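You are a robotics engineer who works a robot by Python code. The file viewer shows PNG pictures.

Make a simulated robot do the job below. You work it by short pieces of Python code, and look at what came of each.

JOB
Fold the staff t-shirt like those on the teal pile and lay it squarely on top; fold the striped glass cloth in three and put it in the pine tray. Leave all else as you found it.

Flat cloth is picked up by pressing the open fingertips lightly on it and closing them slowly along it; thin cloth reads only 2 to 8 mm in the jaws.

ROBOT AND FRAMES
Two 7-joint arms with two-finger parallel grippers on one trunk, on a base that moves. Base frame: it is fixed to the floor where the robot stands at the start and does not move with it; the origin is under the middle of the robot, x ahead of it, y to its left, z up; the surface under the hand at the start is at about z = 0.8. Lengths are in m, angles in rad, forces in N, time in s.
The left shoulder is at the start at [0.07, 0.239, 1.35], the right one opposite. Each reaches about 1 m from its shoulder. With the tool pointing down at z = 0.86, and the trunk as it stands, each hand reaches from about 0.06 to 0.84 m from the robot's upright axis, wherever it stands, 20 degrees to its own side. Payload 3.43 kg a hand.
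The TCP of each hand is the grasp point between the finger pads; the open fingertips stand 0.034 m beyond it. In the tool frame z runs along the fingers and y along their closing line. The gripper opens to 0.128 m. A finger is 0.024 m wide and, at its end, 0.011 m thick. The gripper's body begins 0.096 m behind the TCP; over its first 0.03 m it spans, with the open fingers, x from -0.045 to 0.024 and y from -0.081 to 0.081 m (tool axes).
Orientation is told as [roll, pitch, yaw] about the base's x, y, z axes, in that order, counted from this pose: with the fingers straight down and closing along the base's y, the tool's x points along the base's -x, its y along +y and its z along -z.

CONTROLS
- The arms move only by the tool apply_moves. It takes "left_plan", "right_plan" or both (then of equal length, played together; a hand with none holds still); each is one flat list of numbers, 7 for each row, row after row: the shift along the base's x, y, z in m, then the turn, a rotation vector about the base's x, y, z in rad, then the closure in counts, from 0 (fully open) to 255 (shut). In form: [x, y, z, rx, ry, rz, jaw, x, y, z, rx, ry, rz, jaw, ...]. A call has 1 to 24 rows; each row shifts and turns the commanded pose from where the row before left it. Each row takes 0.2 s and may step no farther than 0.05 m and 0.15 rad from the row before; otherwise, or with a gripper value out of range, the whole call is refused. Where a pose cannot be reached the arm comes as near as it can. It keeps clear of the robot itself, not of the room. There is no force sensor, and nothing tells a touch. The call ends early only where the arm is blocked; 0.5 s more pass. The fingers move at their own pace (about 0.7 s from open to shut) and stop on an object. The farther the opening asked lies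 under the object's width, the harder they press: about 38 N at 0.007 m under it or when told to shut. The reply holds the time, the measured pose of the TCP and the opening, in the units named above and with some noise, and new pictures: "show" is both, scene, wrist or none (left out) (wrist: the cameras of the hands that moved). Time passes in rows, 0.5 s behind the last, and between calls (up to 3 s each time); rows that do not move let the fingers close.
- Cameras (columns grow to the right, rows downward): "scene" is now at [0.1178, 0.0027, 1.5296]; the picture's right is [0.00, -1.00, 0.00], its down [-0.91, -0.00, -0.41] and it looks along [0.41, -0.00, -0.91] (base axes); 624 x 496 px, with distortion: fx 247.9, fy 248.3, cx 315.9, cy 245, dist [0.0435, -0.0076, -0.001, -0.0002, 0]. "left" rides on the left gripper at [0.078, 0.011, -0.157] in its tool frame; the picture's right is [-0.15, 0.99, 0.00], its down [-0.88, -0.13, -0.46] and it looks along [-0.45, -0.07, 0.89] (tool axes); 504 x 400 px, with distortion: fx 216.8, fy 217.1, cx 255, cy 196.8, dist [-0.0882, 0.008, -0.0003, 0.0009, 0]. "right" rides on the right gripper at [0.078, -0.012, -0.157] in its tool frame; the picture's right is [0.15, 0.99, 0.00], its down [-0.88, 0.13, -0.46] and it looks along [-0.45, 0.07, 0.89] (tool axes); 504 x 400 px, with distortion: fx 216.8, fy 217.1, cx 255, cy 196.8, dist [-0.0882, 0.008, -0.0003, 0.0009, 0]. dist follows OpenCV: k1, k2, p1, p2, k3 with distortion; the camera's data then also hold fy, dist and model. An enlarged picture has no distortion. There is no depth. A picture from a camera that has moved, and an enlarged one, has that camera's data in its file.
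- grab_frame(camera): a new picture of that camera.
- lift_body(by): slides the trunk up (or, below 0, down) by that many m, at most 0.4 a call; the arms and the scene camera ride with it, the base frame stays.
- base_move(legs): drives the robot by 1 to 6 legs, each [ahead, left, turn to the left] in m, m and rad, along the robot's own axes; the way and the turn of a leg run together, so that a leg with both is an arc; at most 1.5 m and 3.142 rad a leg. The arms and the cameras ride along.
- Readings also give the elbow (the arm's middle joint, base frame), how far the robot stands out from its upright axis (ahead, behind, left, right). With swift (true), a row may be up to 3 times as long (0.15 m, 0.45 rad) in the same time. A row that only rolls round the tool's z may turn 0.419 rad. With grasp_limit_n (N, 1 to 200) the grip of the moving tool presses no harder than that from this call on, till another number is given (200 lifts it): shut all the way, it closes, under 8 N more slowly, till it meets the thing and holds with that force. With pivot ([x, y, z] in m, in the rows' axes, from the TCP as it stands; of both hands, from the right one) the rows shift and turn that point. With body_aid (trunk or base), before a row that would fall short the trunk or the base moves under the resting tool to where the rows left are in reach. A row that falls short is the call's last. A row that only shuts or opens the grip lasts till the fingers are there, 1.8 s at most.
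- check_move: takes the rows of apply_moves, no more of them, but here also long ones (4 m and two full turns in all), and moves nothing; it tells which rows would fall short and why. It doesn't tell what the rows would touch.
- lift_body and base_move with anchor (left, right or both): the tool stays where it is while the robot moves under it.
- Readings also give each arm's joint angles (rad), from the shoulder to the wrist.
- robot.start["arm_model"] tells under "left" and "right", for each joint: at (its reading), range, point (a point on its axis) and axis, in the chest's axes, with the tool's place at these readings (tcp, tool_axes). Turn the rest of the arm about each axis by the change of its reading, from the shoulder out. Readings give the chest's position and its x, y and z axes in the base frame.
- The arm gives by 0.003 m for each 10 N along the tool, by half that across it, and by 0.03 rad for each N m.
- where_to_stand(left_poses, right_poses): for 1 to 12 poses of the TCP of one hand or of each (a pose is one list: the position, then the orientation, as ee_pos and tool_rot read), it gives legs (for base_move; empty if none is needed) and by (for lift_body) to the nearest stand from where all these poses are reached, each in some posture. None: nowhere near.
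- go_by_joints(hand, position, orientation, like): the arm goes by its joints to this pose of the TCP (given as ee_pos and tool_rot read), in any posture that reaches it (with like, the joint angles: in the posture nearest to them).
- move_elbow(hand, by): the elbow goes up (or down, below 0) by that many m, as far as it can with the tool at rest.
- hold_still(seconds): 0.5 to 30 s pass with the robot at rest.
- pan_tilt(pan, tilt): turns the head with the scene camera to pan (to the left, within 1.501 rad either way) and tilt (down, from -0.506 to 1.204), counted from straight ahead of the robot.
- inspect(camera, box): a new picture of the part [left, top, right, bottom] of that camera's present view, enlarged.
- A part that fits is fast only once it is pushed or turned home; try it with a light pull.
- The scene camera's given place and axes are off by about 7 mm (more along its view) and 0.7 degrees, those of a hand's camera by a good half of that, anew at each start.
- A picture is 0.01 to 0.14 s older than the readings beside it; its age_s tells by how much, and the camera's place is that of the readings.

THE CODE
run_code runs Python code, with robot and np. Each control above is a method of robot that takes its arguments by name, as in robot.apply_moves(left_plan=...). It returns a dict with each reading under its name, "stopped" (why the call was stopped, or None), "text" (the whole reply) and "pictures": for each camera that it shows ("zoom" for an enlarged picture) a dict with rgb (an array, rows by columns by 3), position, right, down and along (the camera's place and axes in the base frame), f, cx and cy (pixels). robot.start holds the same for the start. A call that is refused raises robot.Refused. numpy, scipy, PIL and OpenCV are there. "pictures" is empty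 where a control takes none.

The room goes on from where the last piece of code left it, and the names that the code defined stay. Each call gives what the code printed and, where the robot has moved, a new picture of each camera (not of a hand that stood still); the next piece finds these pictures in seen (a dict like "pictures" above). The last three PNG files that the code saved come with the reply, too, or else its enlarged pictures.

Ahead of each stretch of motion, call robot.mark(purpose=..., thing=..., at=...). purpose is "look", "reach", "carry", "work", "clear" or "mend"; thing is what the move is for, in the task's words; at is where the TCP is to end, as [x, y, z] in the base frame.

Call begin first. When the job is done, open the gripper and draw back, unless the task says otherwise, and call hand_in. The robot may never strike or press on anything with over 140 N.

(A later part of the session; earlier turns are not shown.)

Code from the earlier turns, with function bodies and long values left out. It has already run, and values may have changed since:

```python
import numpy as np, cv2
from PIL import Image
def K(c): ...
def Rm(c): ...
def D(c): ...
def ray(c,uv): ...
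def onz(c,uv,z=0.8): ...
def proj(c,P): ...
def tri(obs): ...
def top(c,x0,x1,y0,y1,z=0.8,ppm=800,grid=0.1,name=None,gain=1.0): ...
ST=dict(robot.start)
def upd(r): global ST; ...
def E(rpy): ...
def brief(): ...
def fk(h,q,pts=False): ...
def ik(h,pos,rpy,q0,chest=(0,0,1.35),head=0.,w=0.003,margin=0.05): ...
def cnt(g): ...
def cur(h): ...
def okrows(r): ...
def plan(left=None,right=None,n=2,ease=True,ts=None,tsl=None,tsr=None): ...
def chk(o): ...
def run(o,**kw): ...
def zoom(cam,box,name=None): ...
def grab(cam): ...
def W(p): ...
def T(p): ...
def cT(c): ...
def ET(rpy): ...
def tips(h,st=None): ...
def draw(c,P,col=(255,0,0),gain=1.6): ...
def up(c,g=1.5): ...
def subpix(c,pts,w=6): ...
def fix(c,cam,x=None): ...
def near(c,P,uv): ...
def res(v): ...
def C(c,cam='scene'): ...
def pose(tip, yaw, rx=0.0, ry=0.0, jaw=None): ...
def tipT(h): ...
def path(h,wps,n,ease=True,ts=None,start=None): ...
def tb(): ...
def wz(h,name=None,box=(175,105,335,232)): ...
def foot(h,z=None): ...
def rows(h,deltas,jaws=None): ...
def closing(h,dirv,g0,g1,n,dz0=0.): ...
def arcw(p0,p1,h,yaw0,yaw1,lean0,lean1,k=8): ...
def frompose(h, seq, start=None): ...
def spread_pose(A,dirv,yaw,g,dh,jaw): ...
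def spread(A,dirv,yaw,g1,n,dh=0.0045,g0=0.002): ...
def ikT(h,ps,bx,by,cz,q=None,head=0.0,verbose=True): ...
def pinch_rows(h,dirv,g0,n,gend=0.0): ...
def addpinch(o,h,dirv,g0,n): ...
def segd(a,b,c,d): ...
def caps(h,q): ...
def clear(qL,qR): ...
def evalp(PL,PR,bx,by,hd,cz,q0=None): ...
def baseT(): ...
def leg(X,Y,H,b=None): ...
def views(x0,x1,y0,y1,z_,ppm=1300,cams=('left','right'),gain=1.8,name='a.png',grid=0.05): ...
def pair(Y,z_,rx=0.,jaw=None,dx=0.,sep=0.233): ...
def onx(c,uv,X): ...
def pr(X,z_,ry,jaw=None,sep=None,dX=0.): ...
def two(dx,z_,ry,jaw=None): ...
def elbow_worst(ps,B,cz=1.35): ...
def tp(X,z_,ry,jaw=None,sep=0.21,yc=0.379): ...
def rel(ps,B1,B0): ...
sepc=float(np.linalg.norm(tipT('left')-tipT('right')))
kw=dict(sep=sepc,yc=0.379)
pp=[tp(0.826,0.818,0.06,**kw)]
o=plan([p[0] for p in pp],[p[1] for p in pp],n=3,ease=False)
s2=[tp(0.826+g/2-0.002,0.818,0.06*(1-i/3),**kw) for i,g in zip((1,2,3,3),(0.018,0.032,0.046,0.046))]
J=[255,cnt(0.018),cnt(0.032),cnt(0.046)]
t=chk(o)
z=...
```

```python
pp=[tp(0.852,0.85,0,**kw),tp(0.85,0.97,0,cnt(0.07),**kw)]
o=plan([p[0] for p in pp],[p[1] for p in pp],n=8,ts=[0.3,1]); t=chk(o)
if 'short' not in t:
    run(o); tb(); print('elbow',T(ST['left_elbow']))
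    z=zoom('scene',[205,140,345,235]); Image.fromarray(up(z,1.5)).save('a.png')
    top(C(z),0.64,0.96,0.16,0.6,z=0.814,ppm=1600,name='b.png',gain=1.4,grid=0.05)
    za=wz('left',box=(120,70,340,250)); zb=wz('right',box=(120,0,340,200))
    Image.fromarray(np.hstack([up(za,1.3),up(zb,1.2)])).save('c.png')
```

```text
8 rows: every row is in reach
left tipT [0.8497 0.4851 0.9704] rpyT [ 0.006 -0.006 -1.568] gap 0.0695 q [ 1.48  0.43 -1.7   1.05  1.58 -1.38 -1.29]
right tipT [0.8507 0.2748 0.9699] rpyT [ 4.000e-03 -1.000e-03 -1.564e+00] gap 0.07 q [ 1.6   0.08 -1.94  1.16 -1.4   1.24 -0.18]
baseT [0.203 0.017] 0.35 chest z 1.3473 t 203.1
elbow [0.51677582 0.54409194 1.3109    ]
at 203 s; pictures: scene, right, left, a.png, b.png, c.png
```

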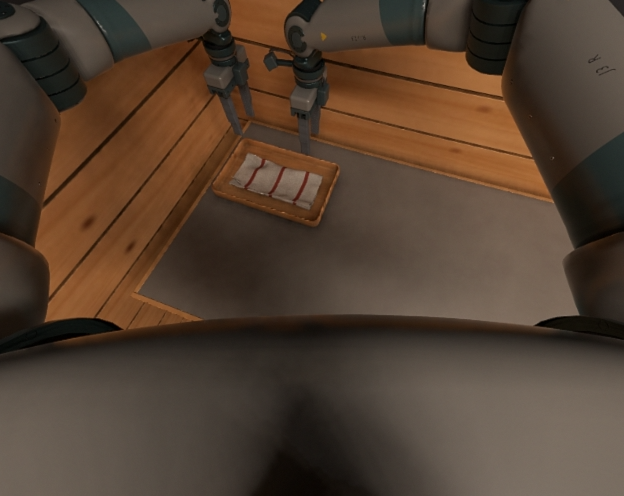

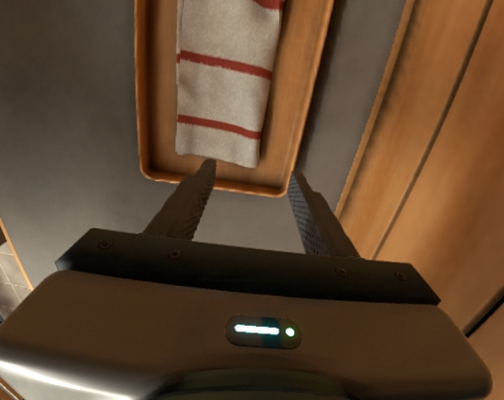

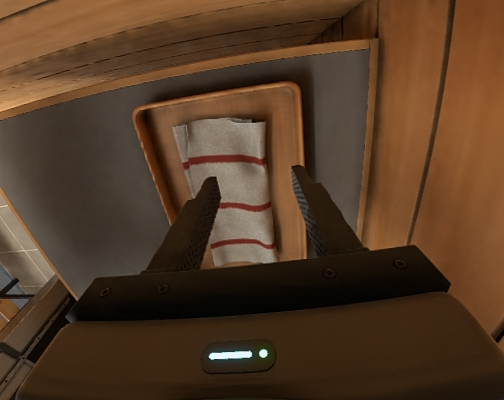

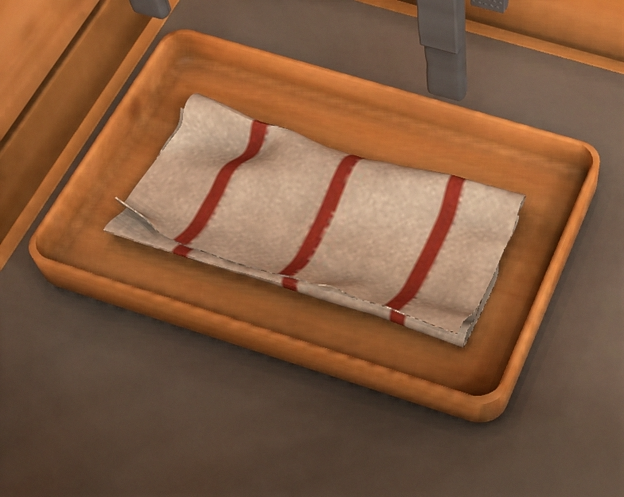

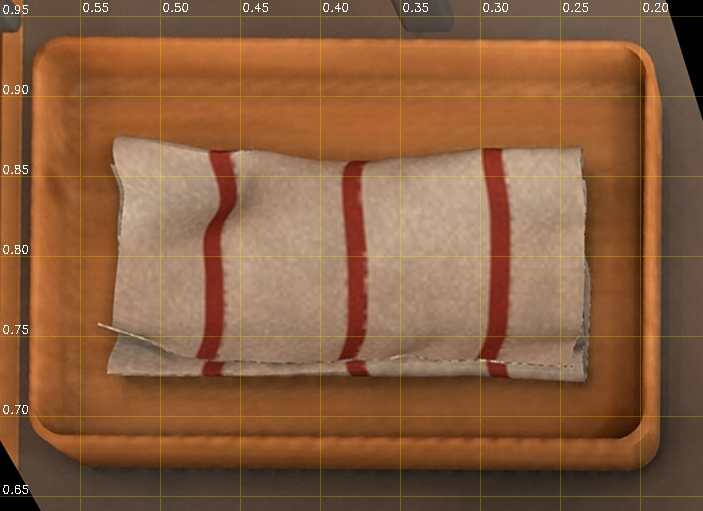

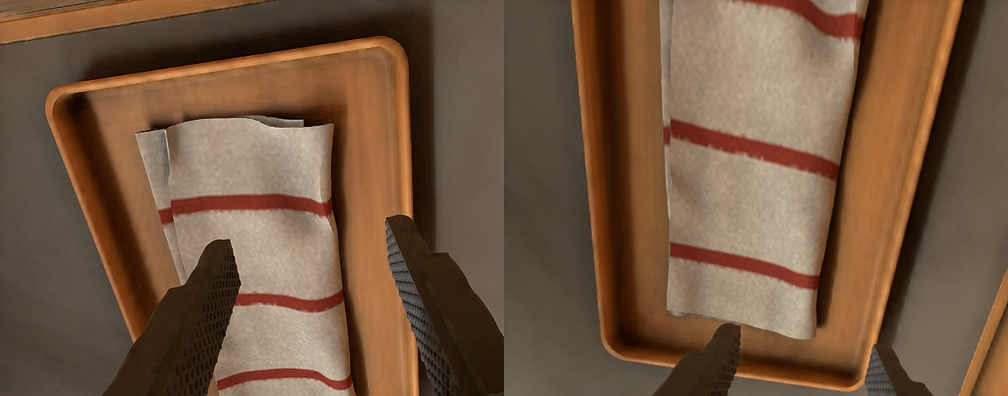

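```python
za=zoom('left',[165,108,280,200]); z1=zoom('scene',[222,148,275,195]); z2=zoom('scene',[280,163,335,215]); zb=zoom('right',[165,90,285,185])
Image.fromarray(np.hstack([up(za,1.4),up(zb,1.3)])).save('a.png')
Image.fromarray(np.hstack([up(z1,1.6),up(z2,1.6)])).save('b.png')
a=top(C(za,'left'),0.68,0.92,0.42,0.58,z=0.812,ppm=2200,gain=1.3,grid=0.02);b=top(C(z),0.68,0.92,0.42,0.58,z=0.812,ppm=2200,gain=1.5,grid=0.02)
c=top(C(zb,'right'),0.68,0.92,0.2,0.36,z=0.812,ppm=2200,gain=1.3,grid=0.02);d=top(C(z),0.68,0.92,0.2,0.36,z=0.812,ppm=2200,gain=1.5,grid=0.02)
Image.fromarray(np.hstack([a,b,c,d])).save('c.png')
```

```text
at 203 s; pictures: a.png, b.png, c.png
```

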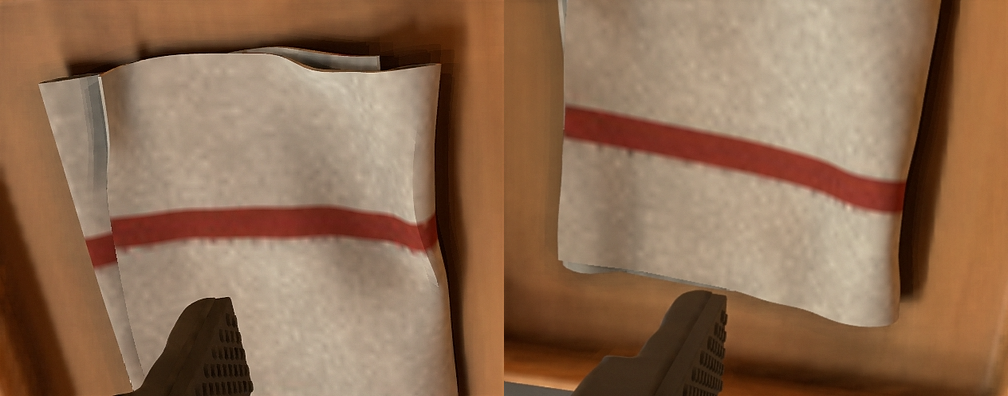

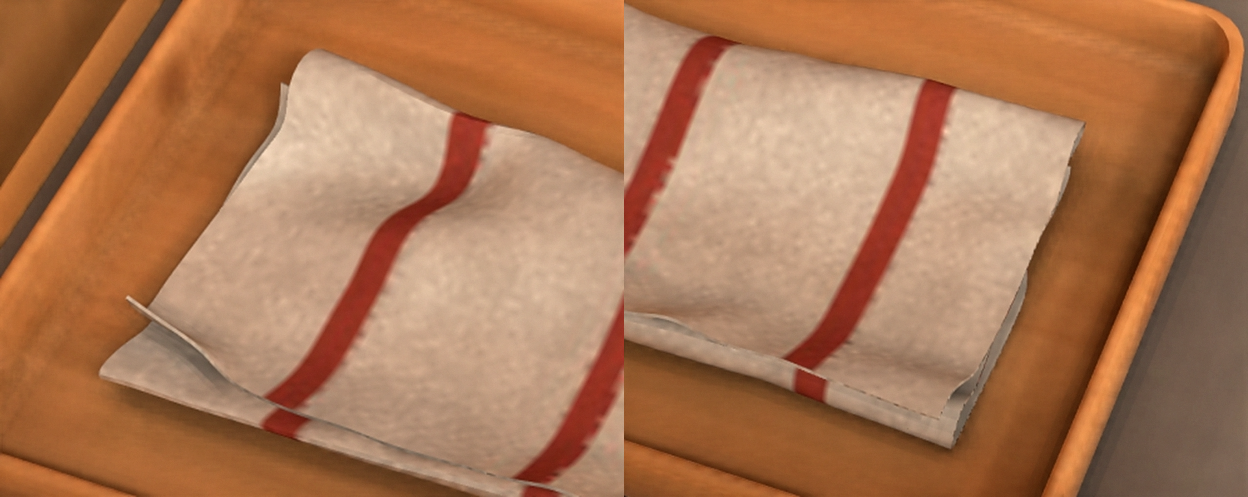

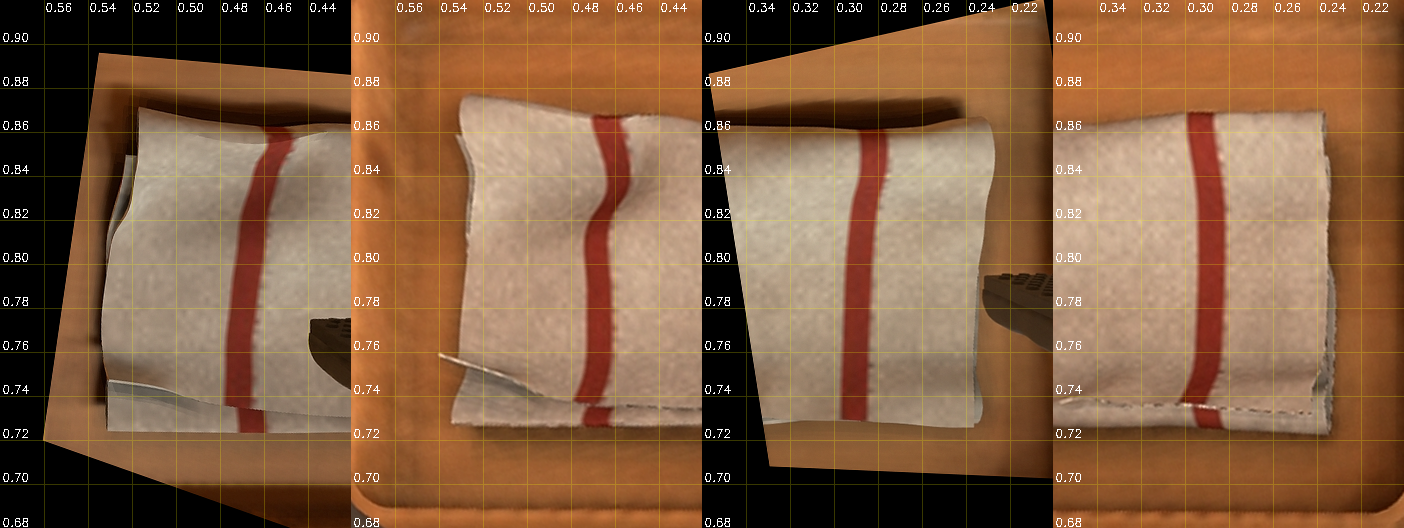

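```python
def pat(X,z_,yaw=0.,jaw=None,s=0.09,yc=0.383): return pose([X,yc+s,z_],yaw,0,0,jaw),pose([X,yc-s,z_],yaw,0,0,jaw)
pp=[pat(0.852,0.90,-0.5,cnt(0.056),s=0.103),pat(0.853,0.848,0,cnt(0.056),s=0.093),pat(0.864,0.8085,0,s=0.093)]
o=plan([p[0] for p in pp],[p[1] for p in pp],n=15,ts=[0.5,0.76,1])
for h in o: o[h]=np.vstack([o[h],rows(h,[[0,0,0]]*3,[o[h][-1,6]]*3)])
e=evalp([p[0] for p in pp],[p[1] for p in pp],*baseT(),1.347); print(e[:3])
t=chk(o)
if 'short' not in t and min(e[2])>0.008:
    robot.mark(purpose='work',thing='folded glass cloth, pat the back fold flat',at=list(pp[-1][0][0]))
    run(o); tb()
    z=zoom('scene',[205,140,345,235]); Image.fromarray(up(z,1.5)).save('a.png')
```

```text
(array([0., 0., 0.]), array([0., 0., 0.]), array([0.056, 0.014, 0.014]))
20 rows: every row is in reach
left tipT [0.864  0.4742 0.8103] rpyT [-0.008  0.007  0.003] gap 0.0564 q [ 1.24  0.21 -1.69  0.58  1.55 -1.2   0.04]
right tipT [0.8634 0.29   0.8092] rpyT [-0.003  0.006 -0.005] gap 0.0559 q [ 1.29 -0.09 -1.92  0.68 -1.5   1.15 -1.98]
baseT [0.203 0.017] 0.35 chest z 1.3483 t 207.2
at 207 s; pictures: scene, right, left, a.png
```

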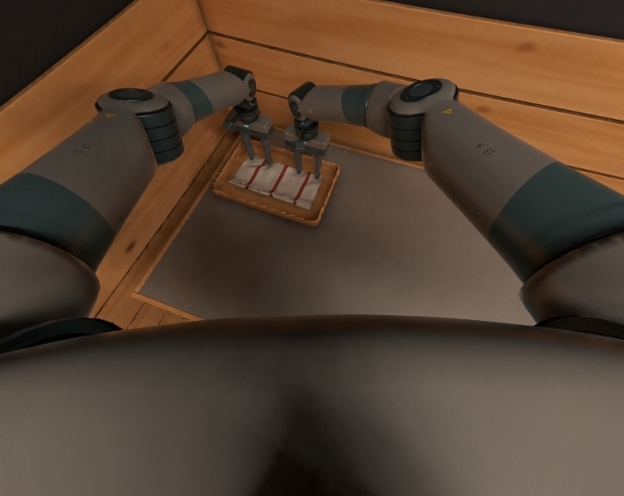

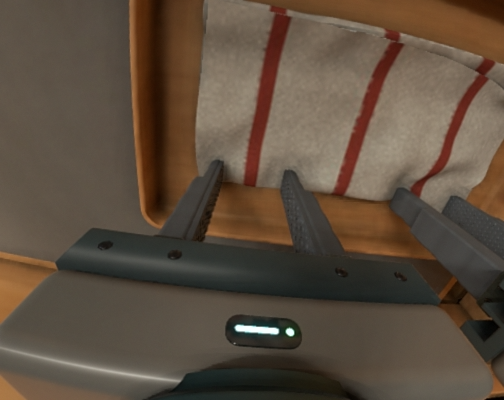

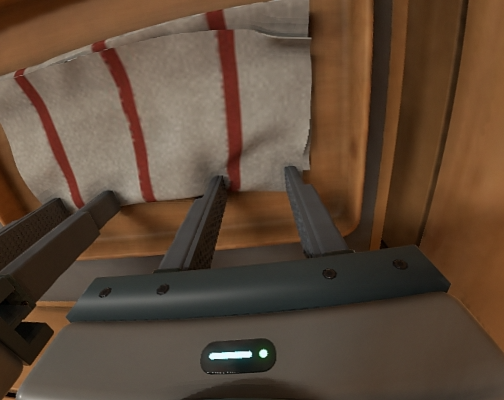

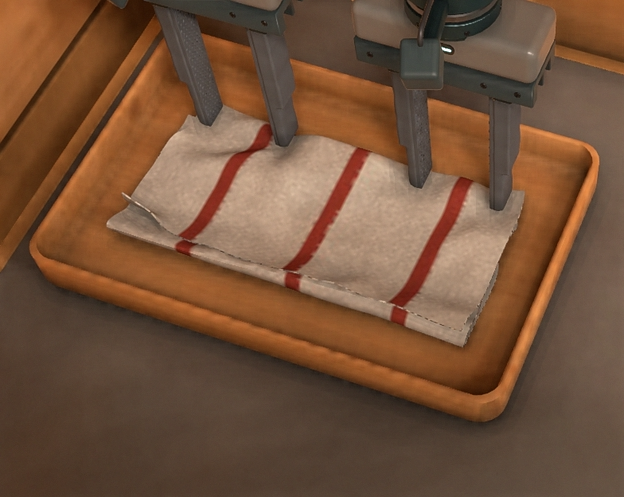

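```python
pp=[pat(0.863,0.84,0,s=0.094),pat(0.845,0.95,0,cnt(0.07),s=0.105)]
o=plan([p[0] for p in pp],[p[1] for p in pp],n=8,ts=[0.3,1]); t=chk(o)
if 'short' not in t:
    robot.mark(purpose='clear',thing='folded glass cloth in the tray',at=list(pp[-1][0][0]))
    run(o); tb(); print('elbow',T(ST['left_elbow']))
    z=zoom('scene',[205,140,345,235]); Image.fromarray(up(z,1.5)).save('a.png')
    top(C(z),0.64,0.96,0.16,0.6,z=0.813,ppm=1600,name='b.png',gain=1.4,grid=0.05)
    views(0.66,0.93,0.2,0.57,0.813,ppm=1500,gain=1.2,name='c.png')
```

```text
8 rows: every row is in reach
left tipT [0.8454 0.4891 0.9482] rpyT [-0.    -0.008 -0.005] gap 0.0694 q [ 1.46  0.44 -1.72  1.05  1.57 -1.34  0.27]
right tipT [0.8445 0.2765 0.9483] rpyT [-0.002 -0.011  0.002] gap 0.0702 q [ 1.54  0.07 -1.9   1.16 -1.47  1.25 -1.72]
baseT [0.203 0.017] 0.35 chest z 1.3482 t 209.4
elbow [0.51064481 0.54603894 1.3013    ]
at 209 s; pictures: scene, right, left, a.png, b.png, c.png
```

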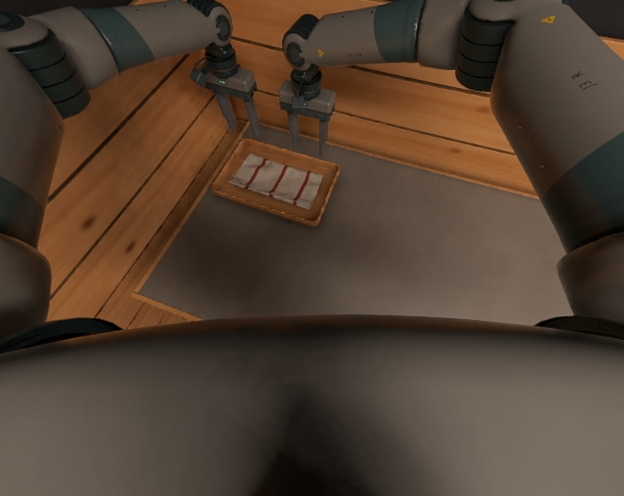

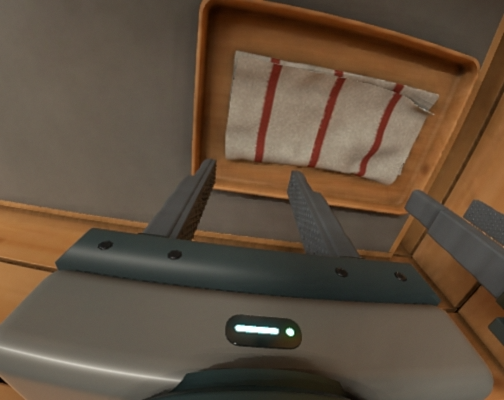

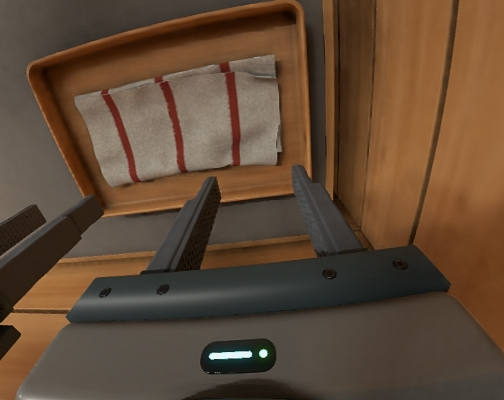

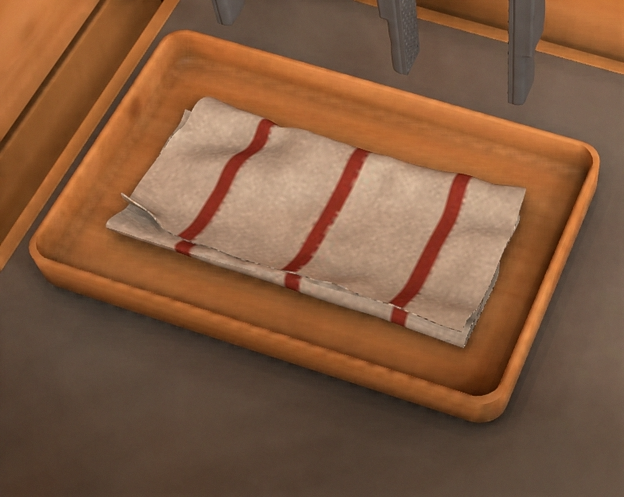

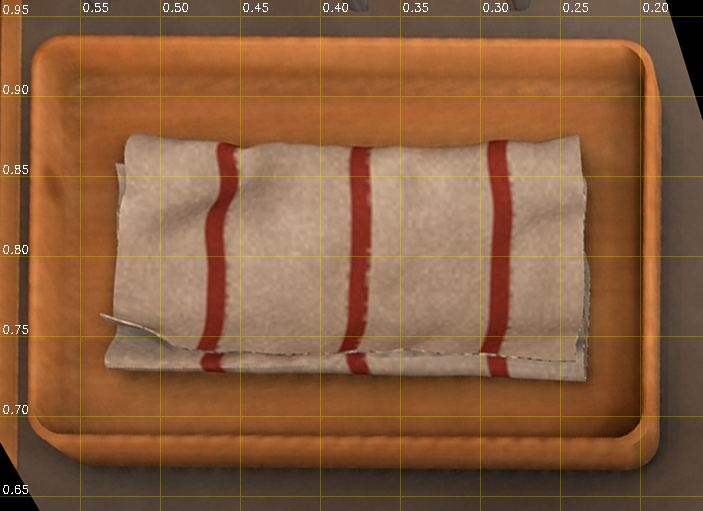

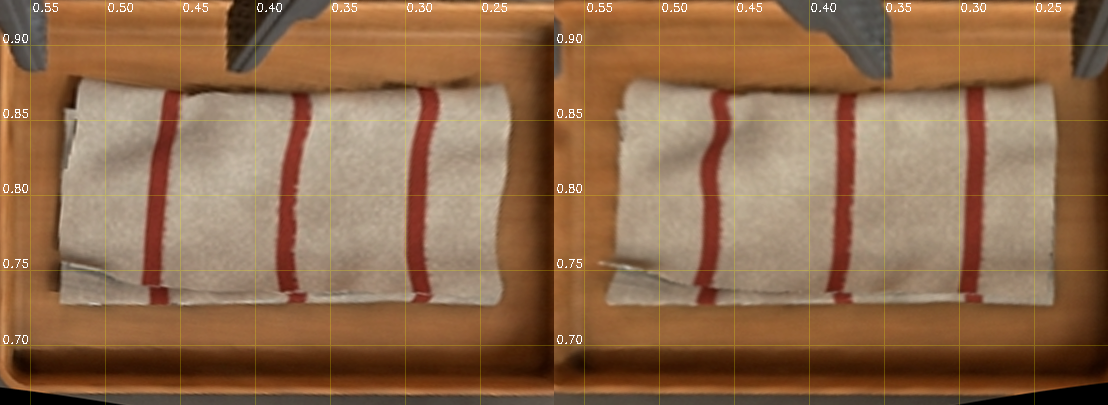

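```python
zl_=zoom('left',[200,40,300,130]); Image.fromarray(up(zl_,1.3)).save('c.png')
print('curled corner',tri([(C(z),(122,193)),(C(seen['right'],'right'),(434,114))]))
pp=[pat(0.835,0.99,0,0,s=0.11,yc=0.37)]
o=plan([p[0] for p in pp],[p[1] for p in pp],n=4); t=chk(o)
if 'short' not in t:
    robot.mark(purpose='clear',thing='hands away from the tray and the pile',at=list(pose([0.78,-0.08,0.99],0)[0]))
    run(o)
    upd(robot.base_move(legs=[leg(0.03,-0.28,0.0)])); tb()
    zp=zoom('scene',[440,140,624,260]); Image.fromarray(up(zp,1.6)).save('a.png')
    zt=zoom('scene',[50,110,210,210]); Image.fromarray(up(zt,1.4)).save('b.png')
```

```text
curled corner (array([0.75479554, 0.5271426 , 0.82774136]), [0.0006078415900621281, 0.0006078415900621927])
4 rows: every row is in reach
left tipT [ 0.7816 -0.0635  0.9915] rpyT [ 0.002  0.006 -0.352] gap 0.1275 q [ 1.51  0.46 -1.7   1.14  1.59 -1.4   0.32]
right tipT [ 0.7063 -0.2705  0.9928] rpyT [ 0.008  0.008 -0.346] gap 0.1281 q [ 1.6   0.13 -1.88  1.27 -1.44  1.29 -1.68]
baseT [ 0.034 -0.283] 0.003 chest z 1.3469 t 212.8
at 213 s; pictures: scene, right, left, c.png, a.png, b.png
```

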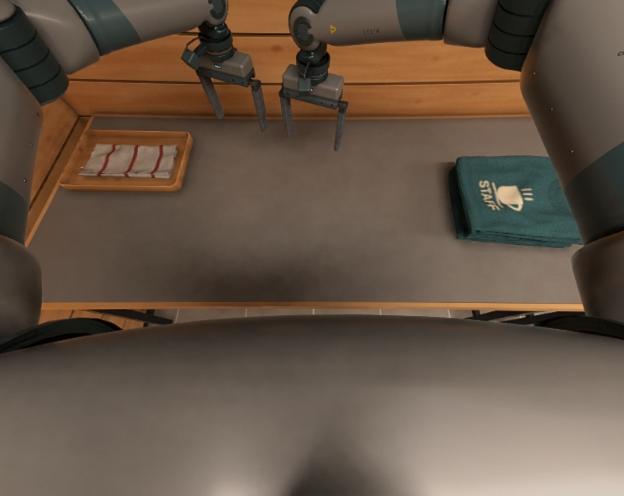

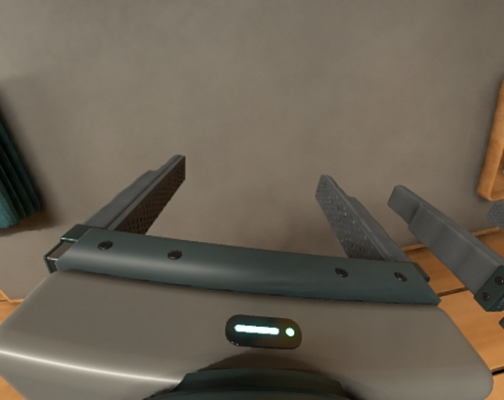

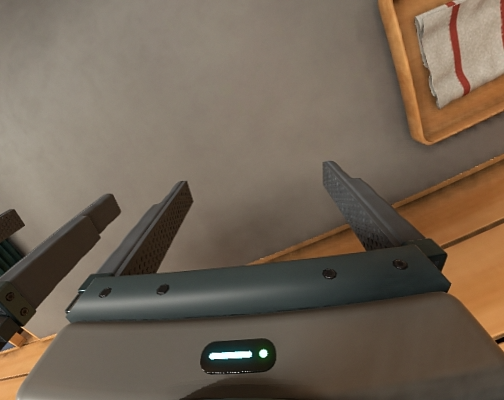

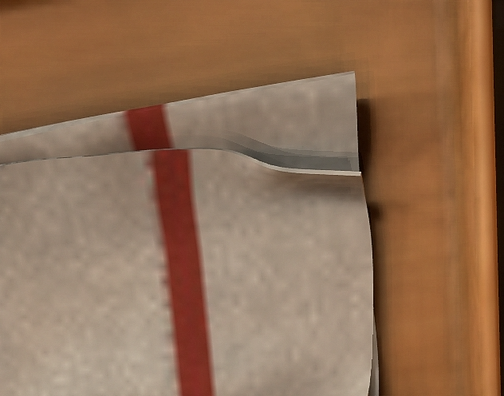

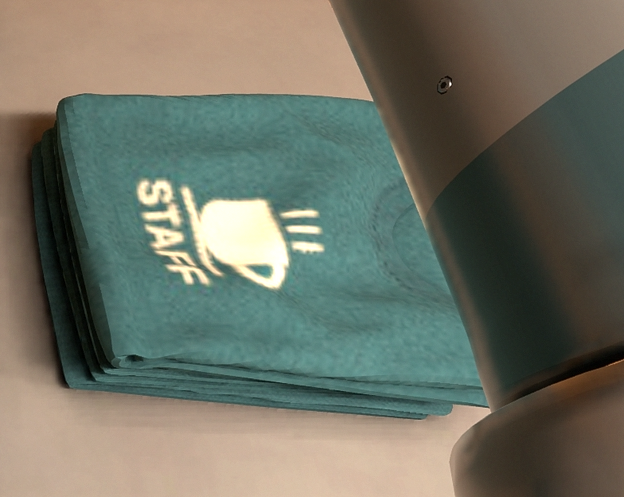

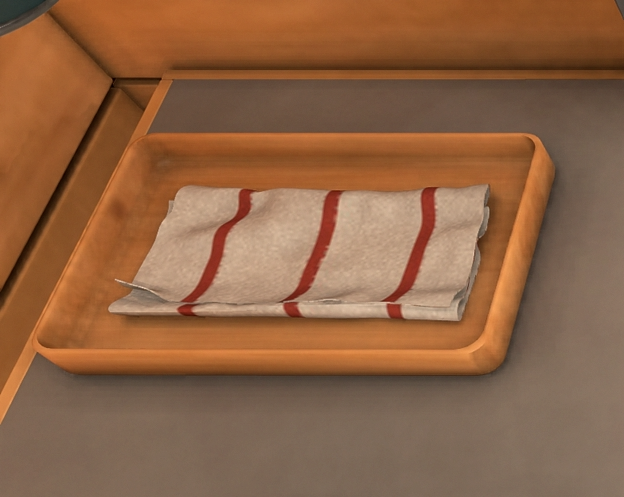

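Request:
hand_in()

```text
Handed in.
```

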